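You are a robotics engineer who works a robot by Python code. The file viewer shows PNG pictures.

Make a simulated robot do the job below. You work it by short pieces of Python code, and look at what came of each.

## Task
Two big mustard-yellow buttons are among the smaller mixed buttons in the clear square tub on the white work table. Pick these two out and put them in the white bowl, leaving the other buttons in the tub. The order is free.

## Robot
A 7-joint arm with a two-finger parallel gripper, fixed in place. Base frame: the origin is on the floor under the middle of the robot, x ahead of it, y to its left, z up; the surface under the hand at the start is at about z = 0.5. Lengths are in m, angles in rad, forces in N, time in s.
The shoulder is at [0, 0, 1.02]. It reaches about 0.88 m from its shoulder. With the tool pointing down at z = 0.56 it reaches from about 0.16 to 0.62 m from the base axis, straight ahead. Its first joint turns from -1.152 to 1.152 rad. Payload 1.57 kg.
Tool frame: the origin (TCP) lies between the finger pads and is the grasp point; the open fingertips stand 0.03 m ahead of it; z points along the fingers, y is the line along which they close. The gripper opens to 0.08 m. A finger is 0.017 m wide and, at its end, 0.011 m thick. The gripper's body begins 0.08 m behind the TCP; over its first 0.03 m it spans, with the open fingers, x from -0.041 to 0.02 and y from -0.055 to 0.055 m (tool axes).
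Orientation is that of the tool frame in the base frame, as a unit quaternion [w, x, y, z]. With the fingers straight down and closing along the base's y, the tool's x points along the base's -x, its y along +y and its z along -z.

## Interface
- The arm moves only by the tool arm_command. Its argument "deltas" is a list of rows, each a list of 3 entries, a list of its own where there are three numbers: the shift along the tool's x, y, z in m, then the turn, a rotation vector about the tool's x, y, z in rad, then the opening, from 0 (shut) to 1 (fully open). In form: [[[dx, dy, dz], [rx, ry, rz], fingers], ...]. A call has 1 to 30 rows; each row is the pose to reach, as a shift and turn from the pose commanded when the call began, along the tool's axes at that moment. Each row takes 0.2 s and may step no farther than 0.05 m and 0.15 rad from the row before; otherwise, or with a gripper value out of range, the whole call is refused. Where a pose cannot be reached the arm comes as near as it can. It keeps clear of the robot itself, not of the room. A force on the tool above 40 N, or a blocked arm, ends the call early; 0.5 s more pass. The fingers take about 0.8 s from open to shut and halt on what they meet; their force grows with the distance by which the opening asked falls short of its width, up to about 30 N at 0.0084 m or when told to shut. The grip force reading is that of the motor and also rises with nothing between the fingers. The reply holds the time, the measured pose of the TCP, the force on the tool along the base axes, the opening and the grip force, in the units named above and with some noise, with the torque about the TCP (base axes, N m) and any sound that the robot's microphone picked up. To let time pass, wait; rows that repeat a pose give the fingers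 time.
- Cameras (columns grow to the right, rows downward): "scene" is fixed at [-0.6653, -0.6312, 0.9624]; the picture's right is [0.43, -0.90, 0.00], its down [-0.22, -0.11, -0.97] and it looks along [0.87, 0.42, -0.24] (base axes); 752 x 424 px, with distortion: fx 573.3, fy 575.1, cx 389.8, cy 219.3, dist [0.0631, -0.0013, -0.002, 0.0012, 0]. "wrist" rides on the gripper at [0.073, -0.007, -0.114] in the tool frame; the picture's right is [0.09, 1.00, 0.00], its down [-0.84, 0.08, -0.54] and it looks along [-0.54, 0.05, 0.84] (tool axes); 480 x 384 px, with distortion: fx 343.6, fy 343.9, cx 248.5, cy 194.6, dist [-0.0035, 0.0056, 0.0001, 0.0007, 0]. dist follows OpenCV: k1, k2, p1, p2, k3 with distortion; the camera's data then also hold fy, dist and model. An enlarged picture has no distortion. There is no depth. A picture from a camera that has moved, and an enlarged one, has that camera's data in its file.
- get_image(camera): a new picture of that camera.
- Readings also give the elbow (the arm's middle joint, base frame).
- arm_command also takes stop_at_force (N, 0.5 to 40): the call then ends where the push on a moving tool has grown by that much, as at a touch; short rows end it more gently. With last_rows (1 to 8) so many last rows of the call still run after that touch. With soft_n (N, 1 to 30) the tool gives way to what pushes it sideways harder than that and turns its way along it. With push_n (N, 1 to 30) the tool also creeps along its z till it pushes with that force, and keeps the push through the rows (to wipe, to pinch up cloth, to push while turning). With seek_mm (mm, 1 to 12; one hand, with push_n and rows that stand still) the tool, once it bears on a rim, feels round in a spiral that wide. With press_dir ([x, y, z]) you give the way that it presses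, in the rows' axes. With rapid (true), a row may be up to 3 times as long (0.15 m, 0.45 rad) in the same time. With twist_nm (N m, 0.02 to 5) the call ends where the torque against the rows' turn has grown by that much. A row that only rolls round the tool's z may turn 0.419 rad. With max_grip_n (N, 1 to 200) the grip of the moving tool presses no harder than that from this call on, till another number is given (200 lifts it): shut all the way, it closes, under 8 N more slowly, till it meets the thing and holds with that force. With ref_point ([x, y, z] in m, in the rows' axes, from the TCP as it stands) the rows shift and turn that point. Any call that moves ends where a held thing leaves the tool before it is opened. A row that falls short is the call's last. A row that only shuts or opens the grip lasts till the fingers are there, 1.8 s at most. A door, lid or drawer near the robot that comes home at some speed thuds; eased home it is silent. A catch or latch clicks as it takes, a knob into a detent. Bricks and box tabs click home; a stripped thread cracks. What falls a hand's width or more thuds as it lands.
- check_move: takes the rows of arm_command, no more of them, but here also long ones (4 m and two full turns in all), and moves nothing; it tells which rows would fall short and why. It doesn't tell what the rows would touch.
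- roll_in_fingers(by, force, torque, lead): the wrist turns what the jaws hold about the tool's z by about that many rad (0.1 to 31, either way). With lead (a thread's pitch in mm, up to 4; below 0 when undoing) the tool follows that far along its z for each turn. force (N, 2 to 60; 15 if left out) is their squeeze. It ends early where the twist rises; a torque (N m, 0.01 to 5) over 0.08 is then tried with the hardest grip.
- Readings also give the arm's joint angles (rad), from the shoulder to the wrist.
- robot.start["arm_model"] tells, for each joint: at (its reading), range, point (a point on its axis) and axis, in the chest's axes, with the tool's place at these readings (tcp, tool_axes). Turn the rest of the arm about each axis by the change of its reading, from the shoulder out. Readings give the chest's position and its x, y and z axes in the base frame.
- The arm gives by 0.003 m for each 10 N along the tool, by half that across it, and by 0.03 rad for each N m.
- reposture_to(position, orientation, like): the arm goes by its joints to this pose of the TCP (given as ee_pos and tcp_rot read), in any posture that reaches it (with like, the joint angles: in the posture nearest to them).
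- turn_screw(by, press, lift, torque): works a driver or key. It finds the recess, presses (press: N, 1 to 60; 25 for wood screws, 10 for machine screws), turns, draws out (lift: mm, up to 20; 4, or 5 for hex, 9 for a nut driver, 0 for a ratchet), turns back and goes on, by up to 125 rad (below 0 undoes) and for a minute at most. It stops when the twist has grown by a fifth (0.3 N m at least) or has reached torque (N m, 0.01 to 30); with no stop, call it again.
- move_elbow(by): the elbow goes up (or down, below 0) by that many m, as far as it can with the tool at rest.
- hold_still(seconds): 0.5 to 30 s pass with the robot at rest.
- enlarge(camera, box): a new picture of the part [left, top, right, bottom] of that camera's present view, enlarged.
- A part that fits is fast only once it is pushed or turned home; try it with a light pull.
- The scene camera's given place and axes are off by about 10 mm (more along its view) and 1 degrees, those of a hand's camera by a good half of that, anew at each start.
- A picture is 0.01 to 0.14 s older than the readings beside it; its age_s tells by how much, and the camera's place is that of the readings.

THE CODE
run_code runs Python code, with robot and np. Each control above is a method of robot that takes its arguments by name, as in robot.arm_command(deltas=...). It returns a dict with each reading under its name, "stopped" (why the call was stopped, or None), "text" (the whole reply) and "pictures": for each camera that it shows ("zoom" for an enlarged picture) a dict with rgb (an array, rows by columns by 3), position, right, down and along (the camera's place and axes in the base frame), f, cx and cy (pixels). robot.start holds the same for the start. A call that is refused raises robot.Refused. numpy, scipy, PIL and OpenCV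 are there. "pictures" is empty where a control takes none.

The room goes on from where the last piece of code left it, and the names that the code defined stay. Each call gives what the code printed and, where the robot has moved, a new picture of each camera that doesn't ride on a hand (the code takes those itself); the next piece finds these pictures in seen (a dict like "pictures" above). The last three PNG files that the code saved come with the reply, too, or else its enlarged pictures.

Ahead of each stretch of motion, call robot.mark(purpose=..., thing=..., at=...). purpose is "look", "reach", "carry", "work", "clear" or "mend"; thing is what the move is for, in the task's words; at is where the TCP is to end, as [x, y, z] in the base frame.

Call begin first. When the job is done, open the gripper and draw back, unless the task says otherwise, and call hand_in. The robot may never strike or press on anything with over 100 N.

Request:
begin()

```text
The code runs in /workdir/runs/start0.
time_s: 0.0
ee_pos: [0.3229, -0.4056, 0.8495]
tcp_rot: [0.0, 0.0, 1.0, 0.0]
contact_force: [0.4, -0.3, 0.9]
ft_torque: [-0.01, 0.02, 0.02]
grip_width: 0.08
finger_force: 0.0
joint angles: [0.901, 0.665, 0.319, 1.321, 0.0, 0.838, -0.901]
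elbow: [0.1761, -0.222, 1.2456]
chest position: [0.0008, -0.0007, 1.0198]
chest axes: [[1.0, 0.0002, 0.0], [-0.0002, 1.0, 0.0], [0.0, 0.0, 1.0]]
at 0 s; pictures: scene
```

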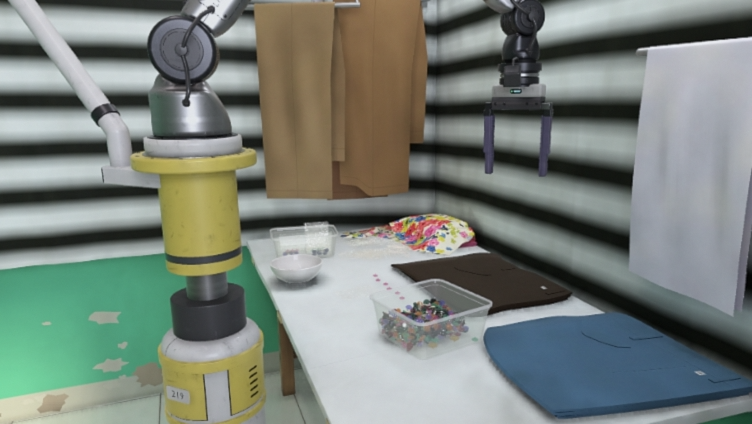

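```python
from PIL import Image
print(robot.start.keys())
print(robot.start['arm_model'])
def save(p,name,s=1):
    im=Image.fromarray(p['rgb'])
    if s!=1: im=im.resize((int(im.width*s),int(im.height*s)),Image.LANCZOS)
    im.save(name)
r=robot.get_image(camera='wrist'); w0=r['pictures']['wrist']; save(w0,'w0.png',2)
print({k:v for k,v in w0.items() if k!='rgb'})
z=robot.enlarge(camera='scene',box=[360,265,510,370]); z1=z['pictures']['zoom']; save(z1,'z1.png')
print({k:v for k,v in z1.items() if k!='rgb'},z1['rgb'].shape)
z=robot.enlarge(camera='scene',box=[250,205,380,300]); z2=z['pictures']['zoom']; save(z2,'z2.png')
print({k:v for k,v in z2.items() if k!='rgb'},z2['rgb'].shape)
```

```text
dict_keys(['stopped', 'text', 'time_s', 'ee_pos', 'tcp_rot', 'contact_force', 'ft_torque', 'grip_width', 'finger_force', 'joint angles', 'elbow', 'chest position', 'chest axes', 'pictures', 'arm_model'])
{'at': [0.89972, 0.66462, 0.31852, 1.32052, 0.0, 0.83776, -0.90007], 'range': [[-1.11701, 1.11701], [-1.46608, 2.05949], [-0.45379, 1.65806], [0.03491, 2.56563], [-2.86234, 2.86234], [-2.00713, 2.00713], [-3.00197, 3.00197]], 'point': [[0.0, 0.0, -0.118], [0.0, 0.0, 0.0], [0.0709, -0.0893, 0.1455], [0.1764, -0.2222, 0.224], [0.2313, -0.2913, 0.1832], [0.3225, -0.4062, 0.0511], [0.3225, -0.4062, -0.0149]], 'axis': [[0.0, 0.0, -1.0], [0.7832, 0.6218, 0.0], [0.7832, 0.6218, 0.0], [0.7832, 0.6218, 0.0], [0.4621, -0.5821, -0.669], [0.7832, 0.6218, 0.0], [0.0, -0.0001, -1.0]], 'slides': [False, False, False, False, False, False, False], 'tcp': [0.3225, -0.4062, -0.1699], 'tool_axes': [[-1.0, -0.0002, 0.0], [-0.0002, 1.0, -0.0001], [0.0, -0.0001, -1.0]]}
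{'position': array([ 0.2496, -0.4127,  0.9632]), 'right': array([-0.0922,  0.9957, -0.0015]), 'down': array([0.8375, 0.0784, 0.5409]), 'along': array([ 0.5387,  0.0487, -0.8411]), 'f': 343.6, 'cx': 248.5, 'cy': 194.6, 'fy': 343.9, 'dist': array([-0.0035,  0.0056,  0.0001,  0.0007,  0.    ]), 'model': 'radial', 'age_s': 0.025}
{'position': array([-0.6653, -0.6312,  0.9624]), 'right': array([ 0.4324, -0.9017,  0.    ]), 'down': array([-0.2193, -0.1051, -0.97  ]), 'along': array([ 0.8746,  0.4194, -0.2432]), 'f': 2311.7, 'cx': 194.6, 'cy': -183.4, 'age_s': 0.045} (421, 752, 3)
{'position': array([-0.6653, -0.6312,  0.9624]), 'right': array([ 0.4324, -0.9017,  0.    ]), 'down': array([-0.2193, -0.1051, -0.97  ]), 'along': array([ 0.8746,  0.4194, -0.2432]), 'f': 2548.7, 'cx': 707.5, 'cy': 63.1, 'age_s': 0.045} (421, 752, 3)
at 0 s; pictures: w0.png, z1.png, z2.png
```

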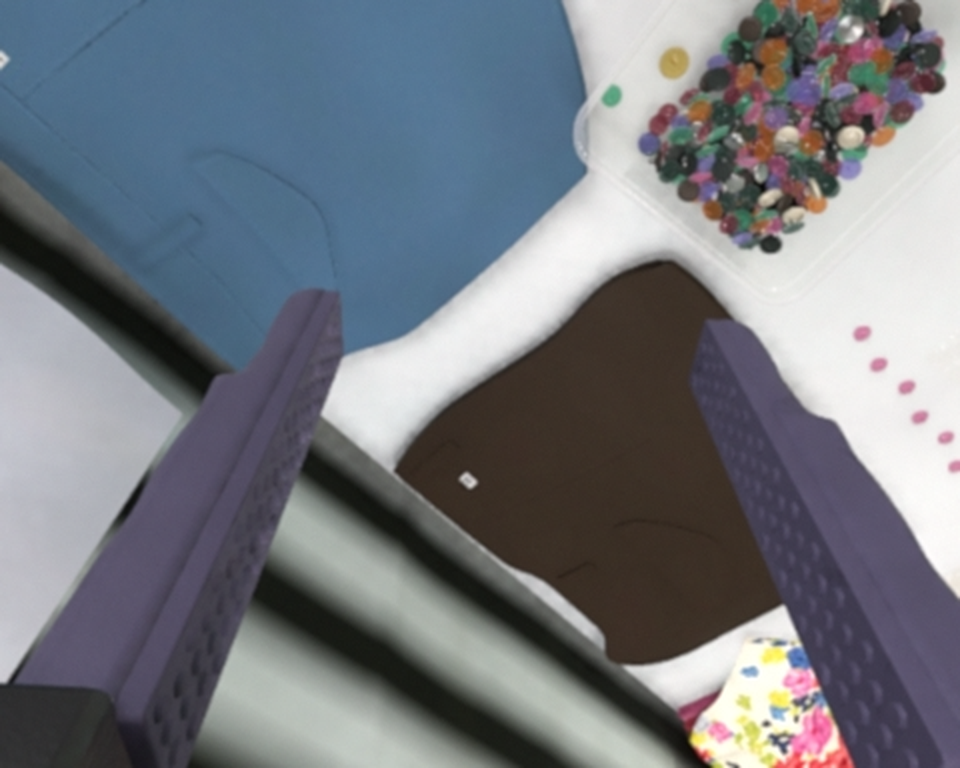

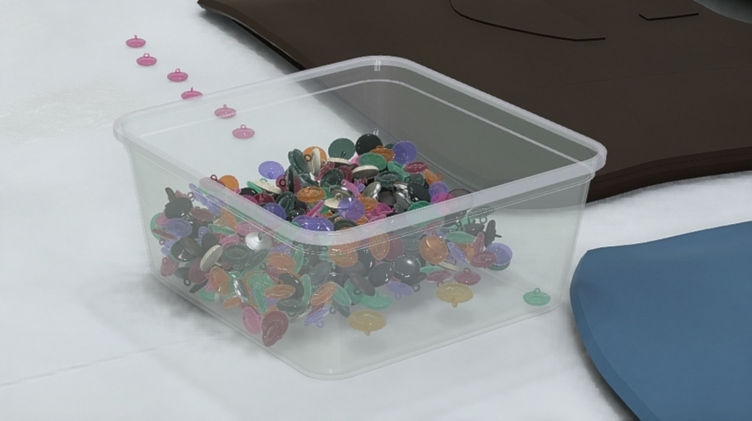

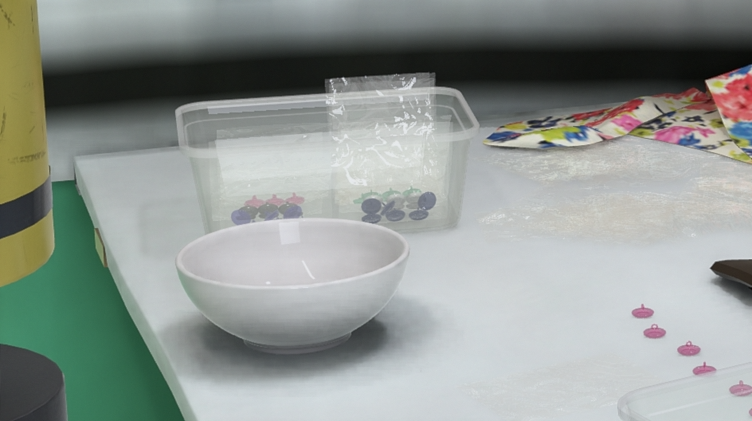

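```python
import cv2
from scipy.spatial.transform import Rotation as R
def ray(p,u,v):
    fx=p['f']; fy=p.get('fy',fx)
    if 'dist' in p:
        K=np.array([[fx,0,p['cx']],[0,fy,p['cy']],[0,0,1]])
        x,y=cv2.undistortPoints(np.array([[[u,v]]],float),K,np.array(p['dist'],float))[0,0]
    else:
        x,y=(u-p['cx'])/fx,(v-p['cy'])/fy
    d=x*np.array(p['right'])+y*np.array(p['down'])+np.array(p['along'])
    return np.array(p['position']),d/np.linalg.norm(d)
def onz(p,u,v,z):
    o,d=ray(p,u,v); return o+d*(z-o[2])/d[2]
def tri(rs):
    A=np.zeros((3,3));b=np.zeros(3)
    for o,d in rs:
        M=np.eye(3)-np.outer(d,d);A+=M;b+=M@o
    X=np.linalg.solve(A,b)
    return X,[np.linalg.norm(np.cross(X-o,d)) for o,d in rs]
def proj(p,X):
    d=np.array(X)-p['position']; zc=d@p['along']
    return np.array([p['cx']+p['f']*(d@p['right'])/zc,p['cy']+p.get('fy',p['f'])*(d@p['down'])/zc])
np.set_printoptions(precision=4,suppress=True)
z=robot.enlarge(camera='scene',box=[415,322,485,362]); z3=z['pictures']['zoom']; save(z3,'z3.png',1.5)
print({k:v for k,v in z3.items() if k!='rgb'})
z=robot.enlarge(camera='wrist',box=[280,0,480,160]); z4=z['pictures']['zoom']; save(z4,'z4.png',2)
print({k:v for k,v in z4.items() if k!='rgb'},z4['rgb'].shape)
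z=robot.enlarge(camera='wrist',box=[295,0,375,64]); z5=z['pictures']['zoom']; save(z5,'z5.png',2)
print({k:v for k,v in z5.items() if k!='rgb'},z5['rgb'].shape)
```

```text
{'position': array([-0.6653, -0.6312,  0.9624]), 'right': array([ 0.4324, -0.9017,  0.    ]), 'down': array([-0.2193, -0.1051, -0.97  ]), 'along': array([ 0.8746,  0.4194, -0.2432]), 'f': 6060.9, 'cx': -258.0, 'cy': -1079.4, 'age_s': 0.045}
{'position': array([ 0.2496, -0.4127,  0.9632]), 'right': array([-0.0922,  0.9957, -0.0015]), 'down': array([0.8375, 0.0784, 0.5409]), 'along': array([ 0.5387,  0.0487, -0.8411]), 'f': 825.0, 'cx': -75.5, 'cy': 467.0, 'age_s': 0.025} (384, 480, 3)
{'position': array([ 0.2496, -0.4127,  0.9632]), 'right': array([-0.0922,  0.9957, -0.0015]), 'down': array([0.8375, 0.0784, 0.5409]), 'along': array([ 0.5387,  0.0487, -0.8411]), 'f': 2060.6, 'cx': -278.6, 'cy': 1166.4, 'age_s': 0.025} (384, 480, 3)
at 0 s; pictures: z3.png, z4.png, z5.png
```

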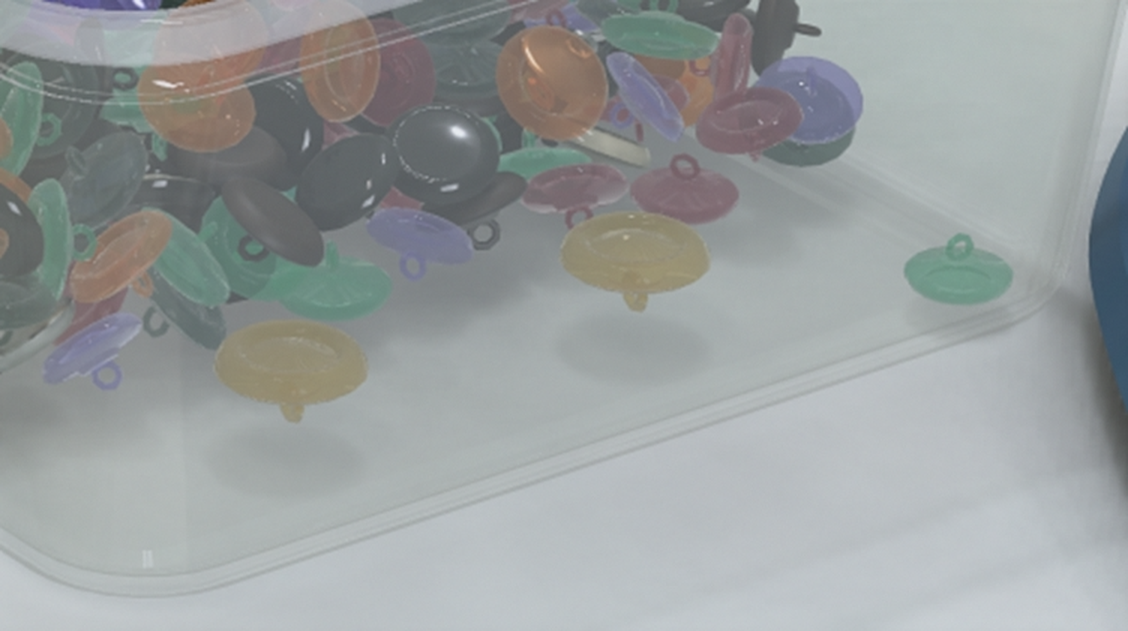

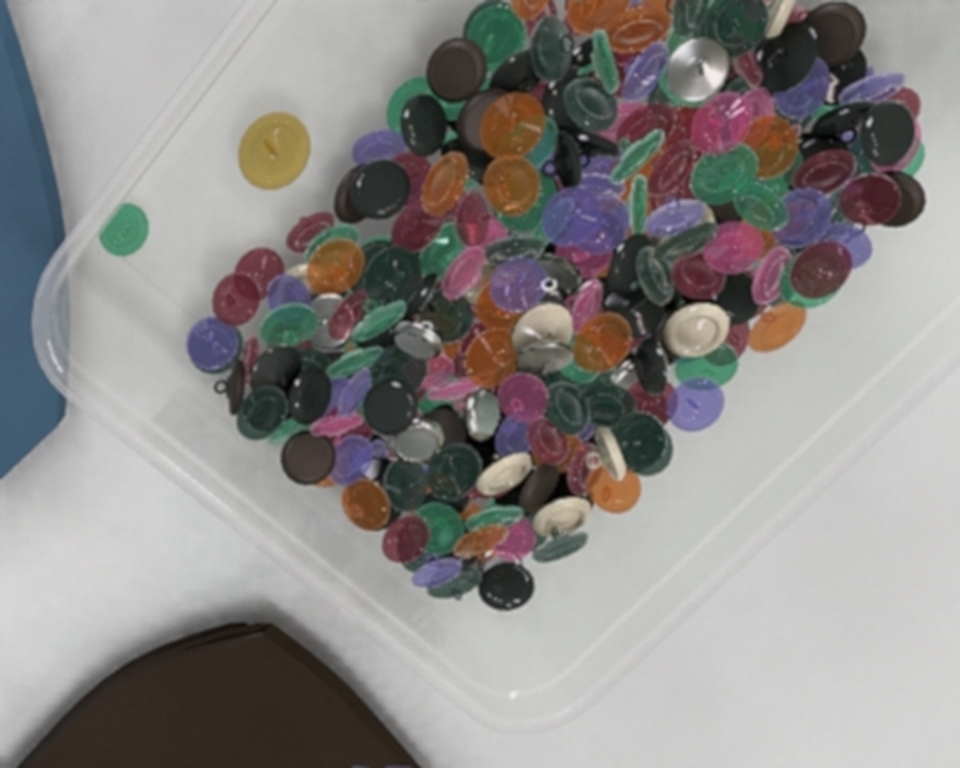

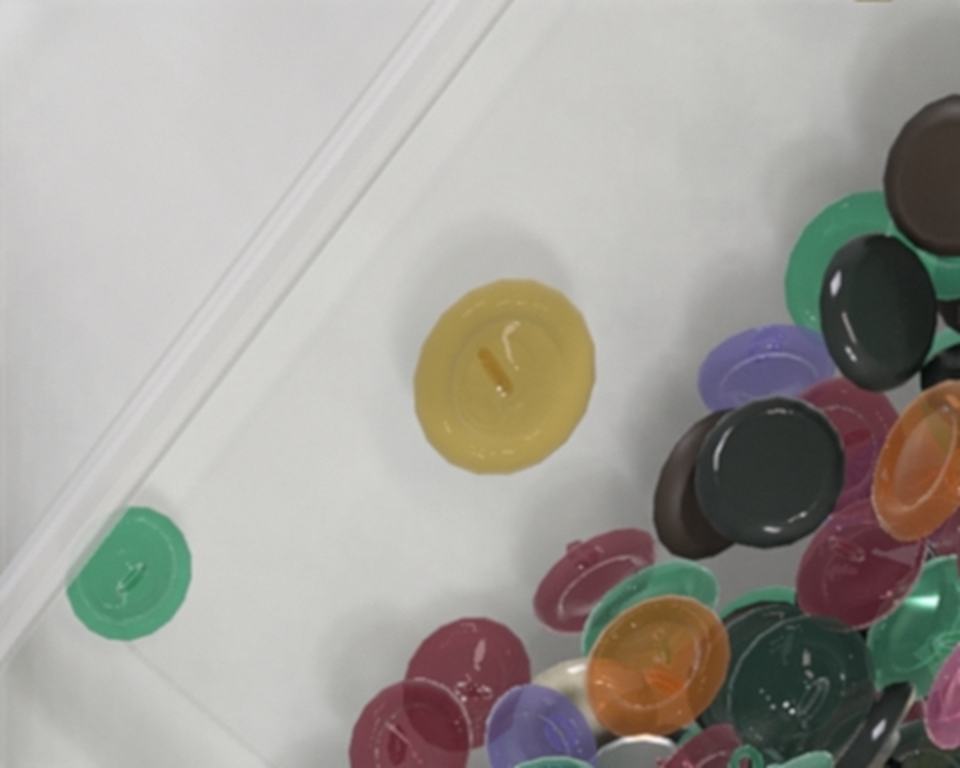

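```python
A,e=tri([ray(z3,635/1.5,252/1.5),ray(z5,505/2,376/2)]);print('A',A,e)
G,e=tri([ray(z3,958/1.5,274/1.5),ray(z5,129/2,573/2)]);print('G',G,e)
print('diam A scene',150/1.5/6060.9*((A-z3['position'])@z3['along']),'wrist',181/2/2060.6*((A-z5['position'])@z5['along']))
for zz in (A[2],):
    print('A scene',onz(z3,635/1.5,252/1.5,zz),'A wrist',onz(z5,505/2,376/2,zz))
    print('B scene',onz(z3,291/1.5,362/1.5,zz), 'B edge wrist', onz(z5,873/2,1,zz))
# rim corners
c1,e=tri([ray(z1,604,157),ray(z4,38/2,325/2)]);print('rim right',c1,e)
c2,e=tri([ray(z1,378,60),ray(z4,520/2,722/2)]);print('rim far',c2,e)
zr=(c1[2]+c2[2])/2
for n,(u,v) in dict(left=(115,127),near=(322,243),right=(604,157),far=(378,60)).items():
    print(n,onz(z1,u,v,zr))
for n,(u,v) in dict(left=(155,272),near=(325,378),right=(560,305)).items():
    print('floor',n,onz(z1,u,v,0.5))
print('bowl foot',onz(z2,297,340,0.5))
```

```text
A [ 0.3028 -0.2989  0.4747] [np.float64(0.00539044708310597), np.float64(0.0053904470831059054)]
G [ 0.327  -0.3333  0.4677] [np.float64(0.0042628501343725785), np.float64(0.0042628501343724805)]
diam A scene 0.018226584724767424 wrist 0.019547761978564584
A scene [ 0.3017 -0.3048  0.4747] A wrist [ 0.3018 -0.2935  0.4747]
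B scene [ 0.2564 -0.278   0.4747] B edge wrist [ 0.2637 -0.2637  0.4747]
rim right [ 0.3392 -0.3612  0.5404] [np.float64(0.0029192879445357417), np.float64(0.002919287944535735)]
rim far [ 0.435  -0.2087  0.5346] [np.float64(0.00423378015428782), np.float64(0.00423378015428782)]
left [ 0.2794 -0.1347  0.5375]
near [ 0.1984 -0.2786  0.5375]
right [ 0.3461 -0.3624  0.5375]
far [ 0.4247 -0.2168  0.5375]
floor left [ 0.212  -0.1903  0.5   ]
floor near [ 0.1515 -0.2999  0.5   ]
floor right [ 0.2599 -0.3684  0.5   ]
bowl foot [0.3709 0.1026 0.5   ]
at 0 s; pictures: none, as the robot has not moved
```

```python
def q2R(q): return R.from_quat([q[1],q[2],q[3],q[0]])
R0=q2R([0,0,1,0])
def Ryaw(deg): return R.from_euler('z',deg,degrees=True)*R0
cmd={'p':np.array(robot.start['ee_pos'],float),'R':R0,'g':1.0}
def mkrows(poses):
    rows=[]
    for p,Rr,g in poses:
        d=cmd['R'].inv().apply(np.array(p)-cmd['p']); rv=(cmd['R'].inv()*Rr).as_rotvec()
        rows.append([[float(x) for x in d],[float(x) for x in rv],float(g)])
    return rows
def show(r):
    print({k:r[k] for k in ('stopped','time_s','ee_pos','tcp_rot','contact_force','grip_width','finger_force')})
def run(poses,**kw):
    r=robot.arm_command(deltas=mkrows(poses),**kw)
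    if r['stopped']:
        cmd['p']=np.array(r['ee_pos'],float); cmd['R']=q2R(r['tcp_rot'])
    else:
        cmd['p']=np.array(poses[-1][0],float); cmd['R']=poses[-1][1]
    cmd['g']=poses[-1][2]
    print(r['text'])
    return r
def ease(t): return 0.5-0.5*np.cos(np.pi*t)
def line(p,Rr=None,g=None,n=8):
    Rr=cmd['R'] if Rr is None else Rr; g=cmd['g'] if g is None else g
    rv=(cmd['R'].inv()*Rr).as_rotvec(); out=[]
    for i in range(1,n+1):
        s=ease(i/n)
        out.append((cmd['p']+(np.array(p)-cmd['p'])*s,cmd['R']*R.from_rotvec(rv*s),cmd['g']+(g-cmd['g'])*s))
    return out
# fingers in the scene camera at the start, for calibration
zf0=robot.enlarge(camera='scene',box=[465,125,570,185])['pictures']['zoom']; save(zf0,'zf0.png',1.5)
P=line([0.302,-0.296,0.60],Ryaw(60),0.45,n=12)
print(robot.check_move(deltas=mkrows(P))['text'])
robot.mark(purpose='reach',thing='first big mustard-yellow button',at=[0.302,-0.296,0.50])
r1=run(P)
w1=robot.get_image(camera='wrist')['pictures']['wrist']; save(w1,'w1.png',2)
zs1=robot.enlarge(camera='scene',box=[380,260,520,365])['pictures']['zoom']; save(zs1,'zs1.png',1.5)
```

```text
every row is in reach
time_s: 2.9
ee_pos: [0.3013, -0.2968, 0.6007]
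tcp_rot: [-0.001, -0.501, 0.865, 0.002]
contact_force: [1.4, 0.7, -0.3]
ft_torque: [0.0, 0.0, 0.0]
grip_width: 0.0361
finger_force: 0.1
joint angles: [0.775, 0.944, 0.623, 1.363, -0.007, 0.215, -1.817]
elbow: [0.2427, -0.2347, 1.1]
joints allow a turn about the tool's z of: [4.712, -1.047]
chest position: [0.0008, -0.0007, 1.0198]
chest axes: [[1.0, 0.0, 0.0], [0.0, 1.0, 0.0], [0.0, 0.0, 1.0]]
at 3 s; pictures: scene, zf0.png, w1.png, zs1.png
```

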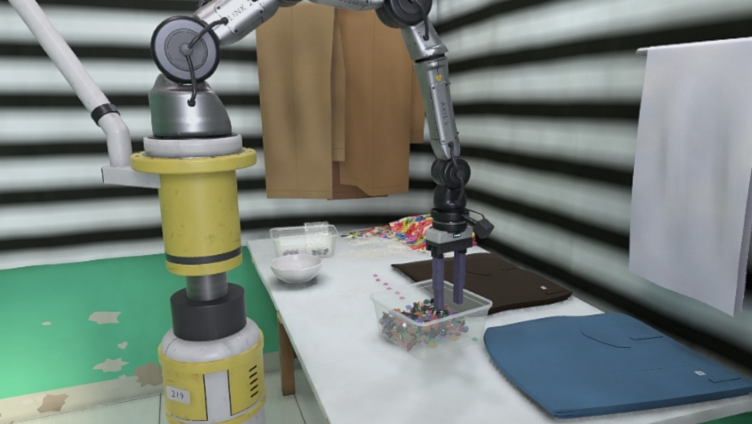

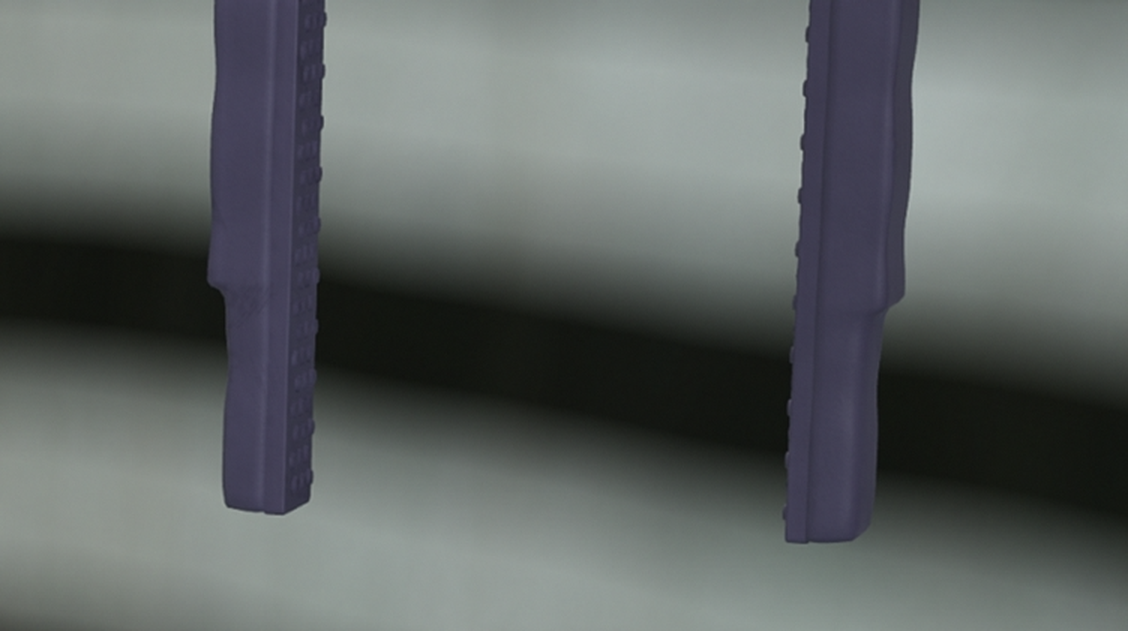

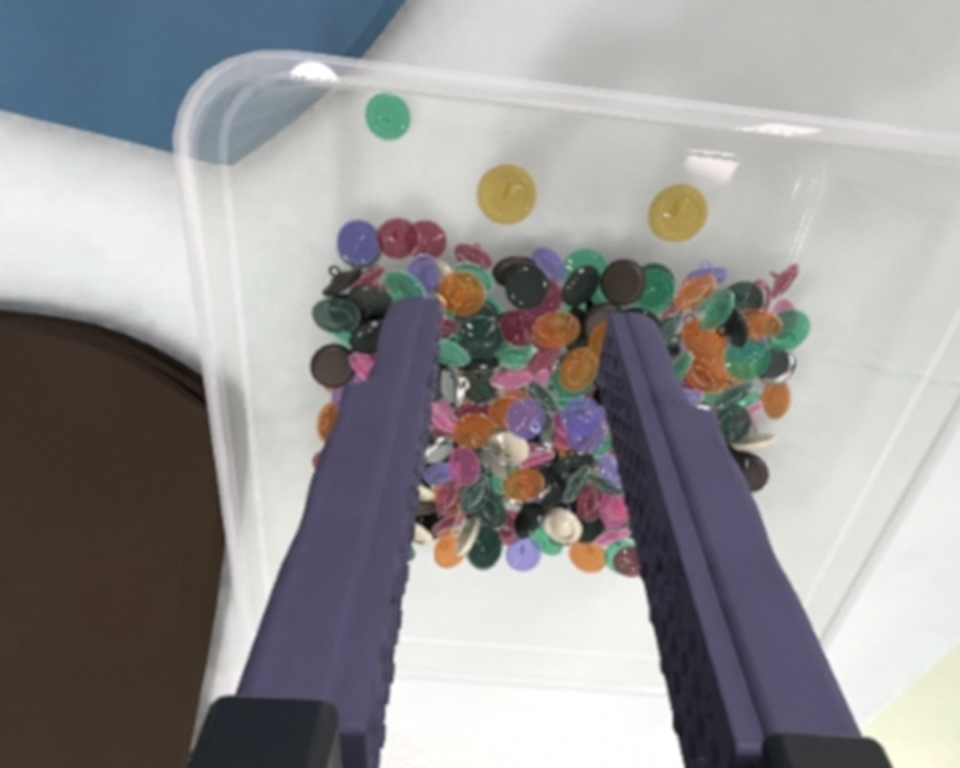

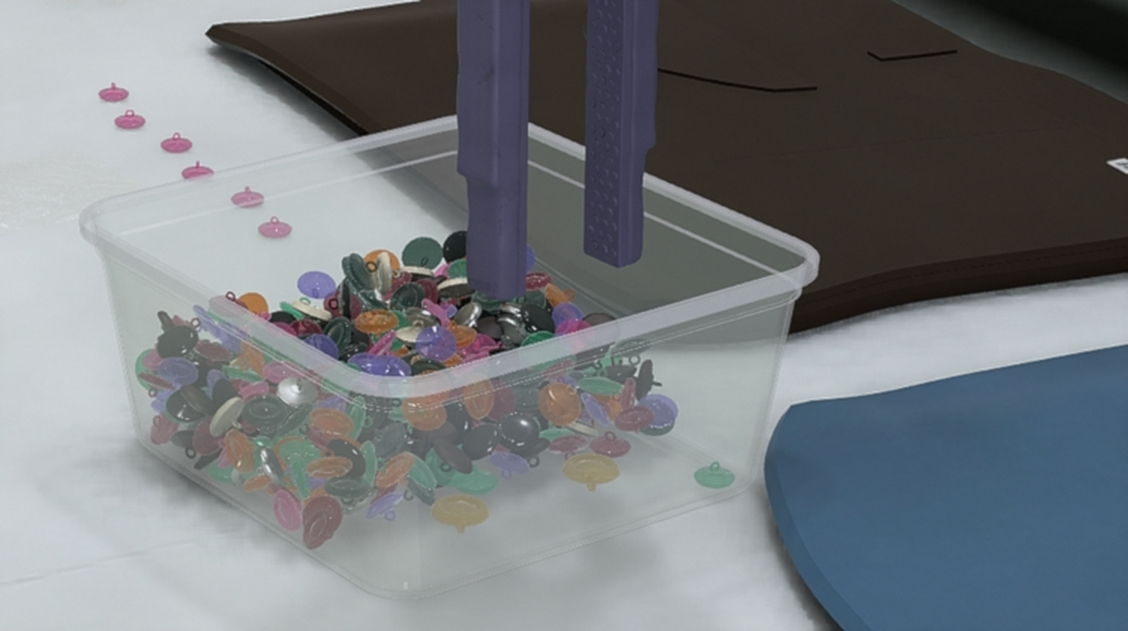

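```python
def zoom(cam,box,name,s=2):
    p=robot.enlarge(camera=cam,box=box)['pictures']['zoom']; save(p,name,s); return p
za=zoom('wrist',[170,35,370,195],'za.png',2.5)
zb=zoom('scene',[425,290,480,321],'zb.png',1.5)
print({k:v for k,v in za.items() if k!='rgb'})
print({k:v for k,v in zb.items() if k!='rgb'})
print({k:v for k,v in w1.items() if k!='rgb'})
Rm=q2R(r1['tcp_rot']); pm=np.array(r1['ee_pos'])
for sx in (1,-1):
  for sy in (-1,1):
    X=pm+Rm.apply([sx*0.0085,sy*0.018,0.03]); print(sx,sy,proj(za,X)*2.5,proj(zb,X)*1.5, proj(w1,X)*2)
```

```text
{'position': array([ 0.2722, -0.3627,  0.7167]), 'right': array([-0.9092,  0.4164,  0.0045]), 'down': array([0.3526, 0.7639, 0.5405]), 'along': array([ 0.2215,  0.4929, -0.8414]), 'f': 824.2, 'cx': 188.5, 'cy': 382.8, 'age_s': 0.026}
{'position': array([-0.6653, -0.6312,  0.9624]), 'right': array([ 0.4324, -0.9017,  0.    ]), 'down': array([-0.2193, -0.1051, -0.97  ]), 'along': array([ 0.8746,  0.4194, -0.2432]), 'f': 7801.8, 'cx': -474.8, 'cy': -957.6, 'age_s': 0.078}
{'position': array([ 0.2722, -0.3627,  0.7167]), 'right': array([-0.9092,  0.4164,  0.0045]), 'down': array([0.3526, 0.7639, 0.5405]), 'along': array([ 0.2215,  0.4929, -0.8414]), 'f': 343.6, 'cx': 248.5, 'cy': 194.6, 'fy': 343.9, 'dist': array([-0.0035,  0.0056,  0.0001,  0.0007,  0.    ]), 'model': 'radial', 'age_s': 0.026}
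1 -1 [251.2465 603.7596] [755.673   -9.7283] [423.6263 271.2875]
1 1 [720.9502 643.7128] [456.9042  69.7562] [580.2778 284.6239]
-1 -1 [244.0812 800.717 ] [634.7365 -63.7368] [421.2367 337.0323]
-1 1 [688.1966 836.3934] [337.507   13.7518] [569.3541 348.9412]
at 3 s; pictures: za.png, zb.png
```

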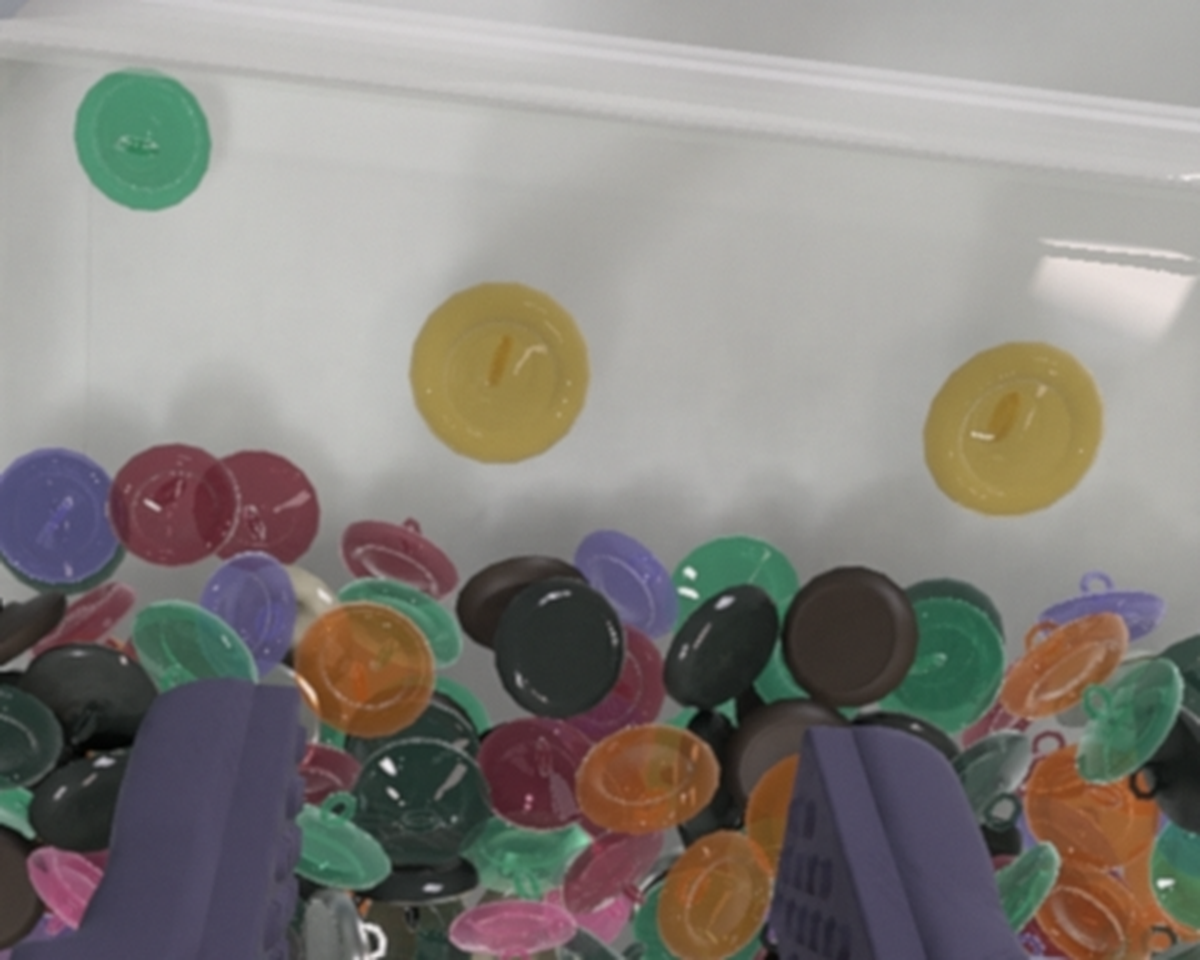

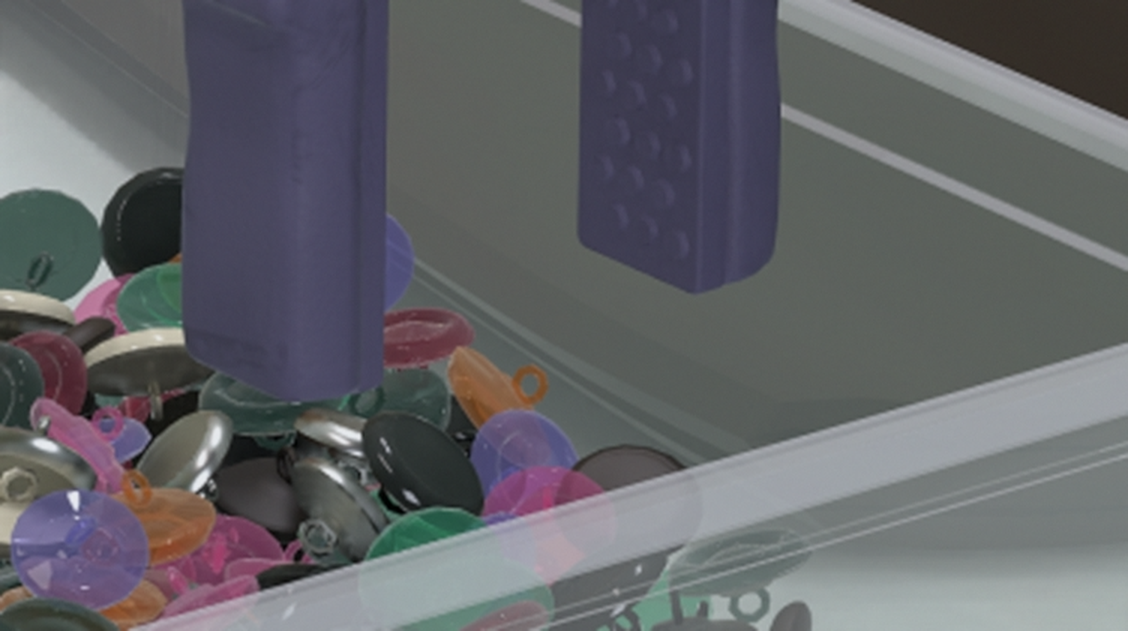

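```python
from scipy.optimize import least_squares
T0=(np.array(robot.start['ee_pos']),q2R(robot.start['tcp_rot']),0.08)
T1=(np.array(r1['ee_pos']),q2R(r1['tcp_rot']),0.0361)
def camM(p): return np.array([p['right'],p['down'],p['along']]).T
def corr(p,e):
    M=camM(p); U,_,Vt=np.linalg.svd(M); M=U@Vt
    M2=M@R.from_rotvec(e[3:6]).as_matrix()
    q=dict(p); q['position']=np.array(p['position'])+M@e[:3]; q['right'],q['down'],q['along']=M2.T
    return q
fobs=[('w',za,2.5,T1,1,-1,298,686),('w',za,2.5,T1,1,1,806,728),('w',w0,2,T0,1,-1,338,291),('w',w0,2,T0,1,1,706,320),('w',w0,2,T0,-1,1,690,383),
('s',zb,1.5,T1,1,-1,695,294),('s',zb,1.5,T1,-1,-1,579,243),('s',zb,1.5,T1,1,1,383,385),
('s',zf0,1.5,T0,1,1,285,514),('s',zf0,1.5,T0,-1,1,310,502),('s',zf0,1.5,T0,1,-1,787,542)]
pobs={'A':[('s',z3,1.5,635,254),('w',z5,2,505,376),('w',za,2.5,500,373)],
'B':[('s',z3,1.5,291,362),('w',za,2.5,1013,428)],
'G':[('s',z3,1.5,958,274),('w',z5,2,129,573),('w',za,2.5,143,140)],
'blue':[('s',z3,1.5,808,98),('w',z4,2,213,344),('w',za,2.5,57,516)],
'mar':[('s',z3,1.5,685,195),('w',z5,2,468,678),('w',za,2.5,258,508)],
'blk':[('s',z3,1.5,445,153),('w',z5,2,769,472),('w',za,2.5,560,648)],
'org':[('s',z3,1.5,552,83),('w',z5,2,657,667),('w',za,2.5,365,669)],
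'brn':[('w',z4,2,456,69),('w',za,2.5,851,636)],
'crm':[('w',z4,2,696,330),('w',w1,2,562,525)],
'pur':[('w',z4,2,696,404),('w',w1,2,523,553),('s',zs1,1.5,317,285)],
}
def fit():
    names=list(pobs)
    X0=[tri([ray(p,u/s,v/s) for c,p,s,u,v in pobs[n]])[0] for n in names]
    def perp(p,u,v,X):
        o,d=ray(p,u,v); w=(X-o)-d*((X-o)@d); return [w@p['right'],w@p['down']]
    def res(x):
        E={'s':x[:6],'w':x[6:12]}; fg=x[12:15]; out=[]
        out+=list(x[:3]/np.array([.008,.008,.015]))+list(x[3:6]/0.015)+list(x[6:9]/0.005)+list(x[9:12]/0.008)+list(fg/np.array([0.0005,0.001,0.001]))
        for c,p,s,T,sx,sy,u,v in fobs:
            X=T[0]+T[1].apply([sx*(0.0085+fg[0]),sy*(T[2]/2+fg[1]),0.03+fg[2]])
            out+=list(np.array(perp(corr(p,E[c]),(u+.5)/s-.5,(v+.5)/s-.5,X))/0.0005)
        for i,n in enumerate(names):
            for c,p,s,u,v in pobs[n]:
                out+=list(np.array(perp(corr(p,E[c]),(u+.5)/s-.5,(v+.5)/s-.5,x[15+3*i:18+3*i]))/0.0005)
        return np.array(out)
    s=least_squares(res,np.r_[np.zeros(15),np.ravel(X0)],x_scale=0.001)
    sd=np.sqrt(np.diag(np.linalg.inv(s.jac.T@s.jac)))
    print('cost',s.cost,'max',np.abs(s.fun).max()); print(s.x[:6],s.x[6:12],s.x[12:15])
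    PT={n:s.x[15+3*i:18+3*i] for i,n in enumerate(names)}
    for i,n in enumerate(names): print(n,PT[n],sd[15+3*i:18+3*i])
    return s.x[:6],s.x[6:12],PT
Es,Ew,PT=fit()
cz=corr(za,Ew); print('diam',179/2.5/824.2*((PT['A']-cz['position'])@cz['along']))
cs=corr(zs1,Es); cw=corr(w1,Ew)
for zr in (0.535,0.54,0.545,0.55,0.555):
    print(zr,[onz(cs,u/1.5,v/1.5,zr)[:2]@np.array([0.5,0.866]) for u,v in ((500,355),(750,280))],[onz(cw,u/2,v/2,zr)[:2]@np.array([0.5,0.866]) for u,v in ((400,72),(900,132))])
print({n:(PT[n][:2]@np.array([0.5,0.866]),PT[n][:2]@np.array([-0.866,0.5])) for n in PT})
```

```text
cost 23.113505324916044 max 2.8419510582142973
[-0.0009 -0.0074  0.0049  0.0203  0.0081  0.0102] [-0.0034 -0.0058  0.0034 -0.0045 -0.0105  0.0072] [-0.0005  0.0009 -0.0001]
A [ 0.2981 -0.3098  0.5095] [0.0005 0.0005 0.0012]
B [ 0.2541 -0.283   0.5095] [0.0006 0.0005 0.0012]
G [ 0.3201 -0.3429  0.5039] [0.0006 0.0005 0.0013]
blue [ 0.3443 -0.3164  0.5121] [0.0006 0.0005 0.0013]
mar [ 0.3273 -0.3063  0.5044] [0.0006 0.0005 0.0013]
blk [ 0.3038 -0.2835  0.5155] [0.0005 0.0005 0.0012]
org [ 0.3221 -0.2908  0.5184] [0.0005 0.0005 0.0013]
brn [ 0.2761 -0.2739  0.5206] [0.0005 0.0021 0.005 ]
crm [ 0.326  -0.2047  0.5364] [0.0008 0.0017 0.0026]
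pur [ 0.3436 -0.1979  0.5361] [0.0008 0.0007 0.0014]
diam 0.017583531082052527
0.535 [np.float64(-0.07958977508276036), np.float64(-0.07948810891638197)] [np.float64(-0.15363303263871644), np.float64(-0.15012707768996914)]
0.54 [np.float64(-0.08874683449866921), np.float64(-0.0886463412443141)] [np.float64(-0.15440386544853063), np.float64(-0.150997709092317)]
0.545 [np.float64(-0.09790389391457804), np.float64(-0.09780457357224619)] [np.float64(-0.15517469825834482), np.float64(-0.15186834049466483)]
0.55 [np.float64(-0.10706095333048685), np.float64(-0.1069628059001782)] [np.float64(-0.155945531068159), np.float64(-0.15273897189701266)]
0.555 [np.float64(-0.11621801274639566), np.float64(-0.11612103822811029)] [np.float64(-0.1567163638779732), np.float64(-0.15360960329936046)]
{'A': (np.float64(-0.11928394834874886), np.float64(-0.4130564006255774)), 'B': (np.float64(-0.11801844427962965), np.float64(-0.36158011381187716)), 'G': (np.float64(-0.1369535316987405), np.float64(-0.44863098204308727)), 'blue': (np.float64(-0.10184232958959731), np.float64(-0.45635624850858136)), 'mar': (np.float64(-0.10157491926808501), np.float64(-0.4366216029061407)), 'blk': (np.float64(-0.09359092744379698), np.float64(-0.404799898753439)), 'org': (np.float64(-0.09080069344638161), np.float64(-0.42438987187929333)), 'brn': (np.float64(-0.09915687394155415), np.float64(-0.3760860274990969)), 'crm': (np.float64(-0.014310308777639216), np.float64(-0.3846658332948968)), 'pur': (np.float64(0.0004830300450116548), np.float64(-0.39652026973128046))}
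at 3 s; pictures: none, as the robot has not moved
```

```python
nvec=np.array([0.5,0.866,0]); 
gA=PT['A']-0.0007*nvec
robot.mark(purpose='reach',thing='first big mustard-yellow button',at=[float(gA[0]),float(gA[1]),0.534])
r2=run(line([gA[0],gA[1],0.548],Ryaw(60),0.375,n=5))
za2=zoom('wrist',[170,70,370,230],'za2.png',2.5)
zb2=zoom('scene',[415,322,485,362],'zb2.png',1.5)
```

```text
time_s: 4.2
ee_pos: [0.2974, -0.3106, 0.5484]
tcp_rot: [-0.001, -0.501, 0.865, -0.001]
contact_force: [-0.4, -1.1, 0.4]
ft_torque: [-0.02, 0.0, -0.01]
grip_width: 0.0294
finger_force: 0.0
joint angles: [0.806, 1.105, 0.607, 1.23, -0.017, 0.199, -1.838]
elbow: [0.2375, -0.2468, 1.0487]
joints allow a turn about the tool's z of: [4.887, -1.047]
chest position: [0.0008, -0.0007, 1.0198]
chest axes: [[1.0, 0.0, 0.0], [0.0, 1.0, 0.0], [0.0, 0.0, 1.0]]
at 4 s; pictures: scene, za2.png, zb2.png
```

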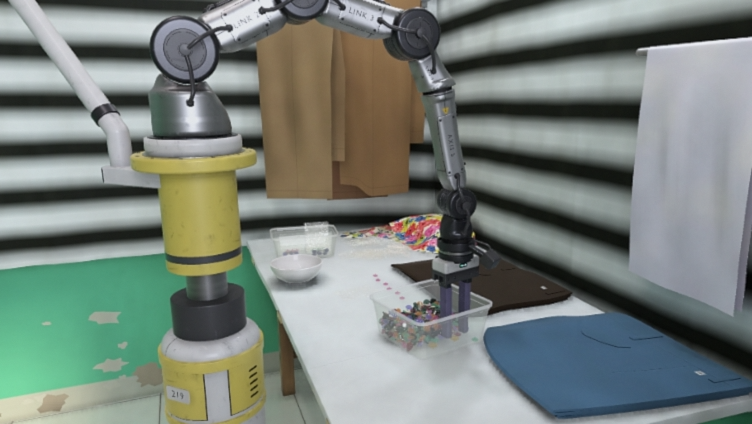

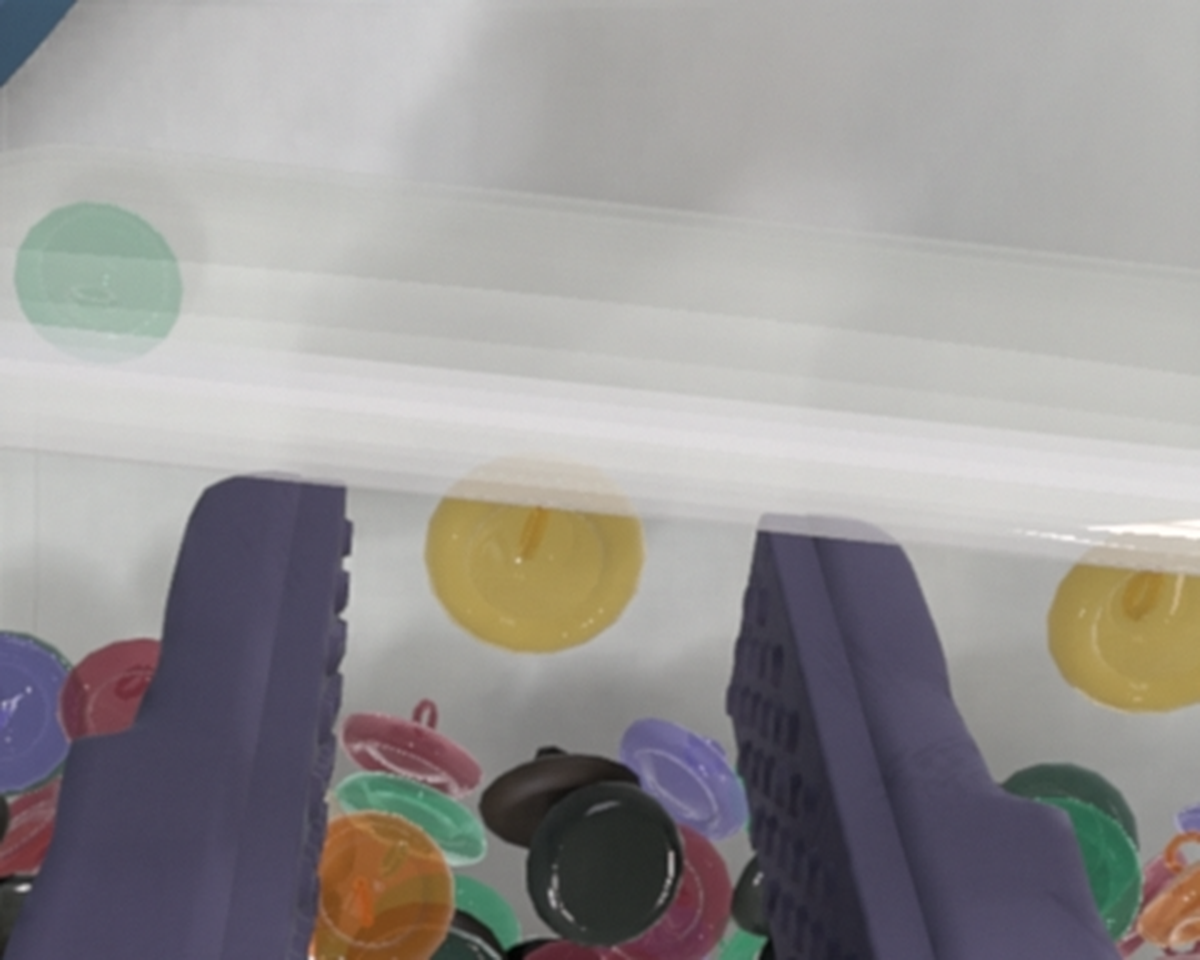

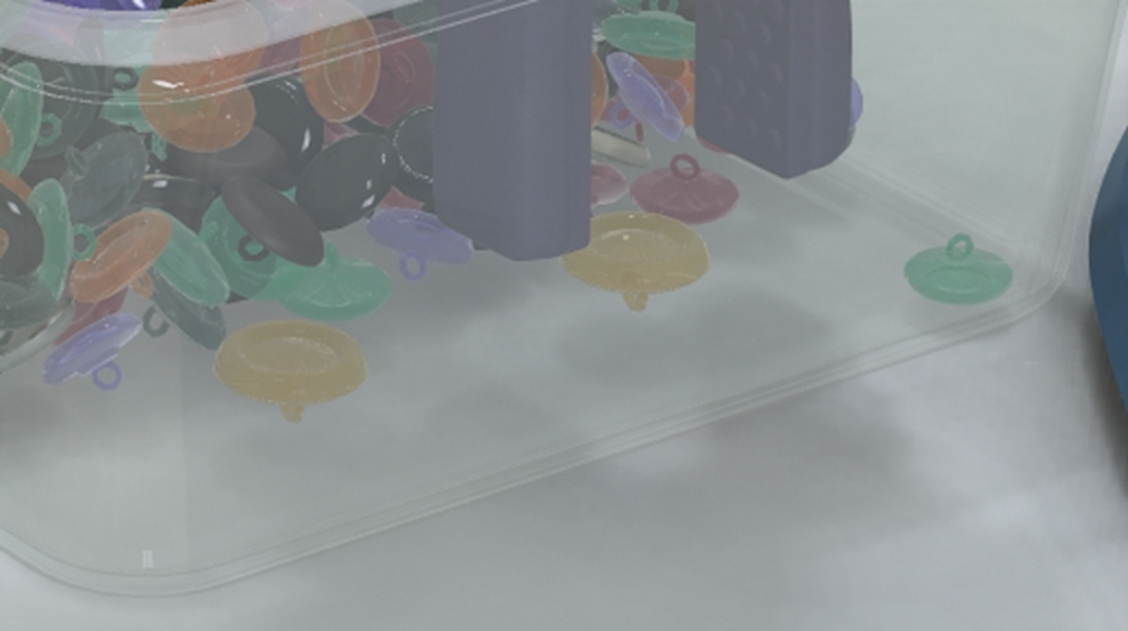

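```python
T2=(np.array(r2['ee_pos']),q2R(r2['tcp_rot']),0.0297)
fobs+=[('w',za2,2.5,T2,1,-1,346,485),('w',za2,2.5,T2,1,1,761,515),('s',zb2,1.5,T2,1,-1,789,178),('s',zb2,1.5,T2,-1,-1,696,138),('s',zb2,1.5,T2,1,1,590,246)]
pobs['A'].append(('w',za2,2.5,535,552)); pobs['G'].append(('w',za2,2.5,98,282)); pobs['blk'].append(('w',za2,2.5,604,864))
Es,Ew,PT=fit()
print('A in tool',T2[1].inv().apply(PT['A']-T2[0]))
```

```text
cost 26.193709548177154 max 2.7393598791960776
[-0.0015 -0.008   0.0058  0.0199  0.0087  0.0114] [-0.0038 -0.0058  0.0037 -0.0046 -0.0089  0.0067] [-0.0005  0.0008 -0.0001]
A [ 0.2981 -0.3097  0.5096] [0.0004 0.0004 0.0012]
B [ 0.2543 -0.2829  0.5096] [0.0006 0.0005 0.0012]
G [ 0.3201 -0.3428  0.5039] [0.0005 0.0004 0.0012]
blue [ 0.3444 -0.3162  0.5121] [0.0006 0.0005 0.0013]
mar [ 0.3274 -0.3061  0.5045] [0.0005 0.0005 0.0012]
blk [ 0.3038 -0.2833  0.5157] [0.0004 0.0004 0.0012]
org [ 0.3222 -0.2907  0.5185] [0.0005 0.0005 0.0012]
brn [ 0.2762 -0.2736  0.5201] [0.0005 0.0021 0.0049]
crm [ 0.3261 -0.2044  0.5361] [0.0008 0.0016 0.0025]
pur [ 0.3436 -0.1978  0.5363] [0.0007 0.0007 0.0013]
A in tool [-0.0012 -0.0001  0.0388]
at 4 s; pictures: none, as the robot has not moved
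```

```python
gA=PT['A']-0.0003*nvec
r3=run(line([gA[0],gA[1],0.5343],Ryaw(60),0.375,n=3),stop_at_force=5)
if not r3['stopped']:
    r4=run([(cmd['p'],cmd['R'],0.0)],max_grip_n=10)
za3=zoom('wrist',[170,70,370,230],'za3.png',2.5)
zb3=zoom('scene',[415,322,485,362],'zb3.png',1.5)
cb=corr(z2,Es)
print('bowl foot front',onz(cb,297,354,0.5),'left',onz(cb,243,341,0.5),'right',onz(cb,351,336,0.5))
for zr in (0.54,0.545,0.55,0.555): print(zr,onz(cb,176,262,zr),onz(cb,410,248,zr),onz(cb,293,218,zr),onz(cb,293,289,zr))
```

```text
time_s: 5.2
ee_pos: [0.2968, -0.31, 0.535]
tcp_rot: [-0.001, -0.501, 0.865, -0.002]
contact_force: [-0.5, 0.0, 0.2]
ft_torque: [0.0, -0.01, 0.02]
grip_width: 0.0294
finger_force: 0.1
joint angles: [0.805, 1.145, 0.604, 1.199, -0.019, 0.192, -1.834]
elbow: [0.2381, -0.2501, 1.0363]
joints allow a turn about the tool's z of: [4.887, -1.047]
chest position: [0.0008, -0.0007, 1.0198]
chest axes: [[1.0, 0.0, 0.0], [0.0, 1.0, 0.0], [0.0, 0.0, 1.0]]
time_s: 6.4
ee_pos: [0.2963, -0.3103, 0.535]
tcp_rot: [-0.001, -0.5, 0.866, 0.002]
contact_force: [0.9, 1.0, -0.1]
mean force: [0.21, 0.0, 0.15]
ft_torque: [-0.03, 0.02, 0.01]
grip_width: 0.0169
finger_force: 8.6
joint angles: [0.806, 1.147, 0.599, 1.196, -0.009, 0.202, -1.847]
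elbow: [0.2372, -0.2445, 1.0359]
joints allow a turn about the tool's z of: [4.887, -1.047]
chest position: [0.0008, -0.0007, 1.0198]
chest axes: [[1.0, 0.0, 0.0], [0.0, 1.0, 0.0], [0.0, 0.0, 1.0]]
bowl foot front [0.4522 0.1455 0.5   ] left [0.4584 0.1857 0.5   ] right [0.4898 0.1346 0.5   ]
0.54 [0.4607 0.2304 0.54  ] [0.5362 0.1227 0.54  ] [0.5609 0.2193 0.54  ] [0.4456 0.1415 0.54  ]
0.545 [0.4476 0.2204 0.545 ] [0.5223 0.114  0.545 ] [0.5467 0.2094 0.545 ] [0.4327 0.1326 0.545 ]
0.55 [0.4346 0.2104 0.55  ] [0.5084 0.1053 0.55  ] [0.5324 0.1995 0.55  ] [0.4198 0.1236 0.55  ]
0.555 [0.4215 0.2004 0.555 ] [0.4944 0.0965 0.555 ] [0.5182 0.1897 0.555 ] [0.407  0.1147 0.555 ]
at 6 s; pictures: scene, za3.png, zb3.png
```

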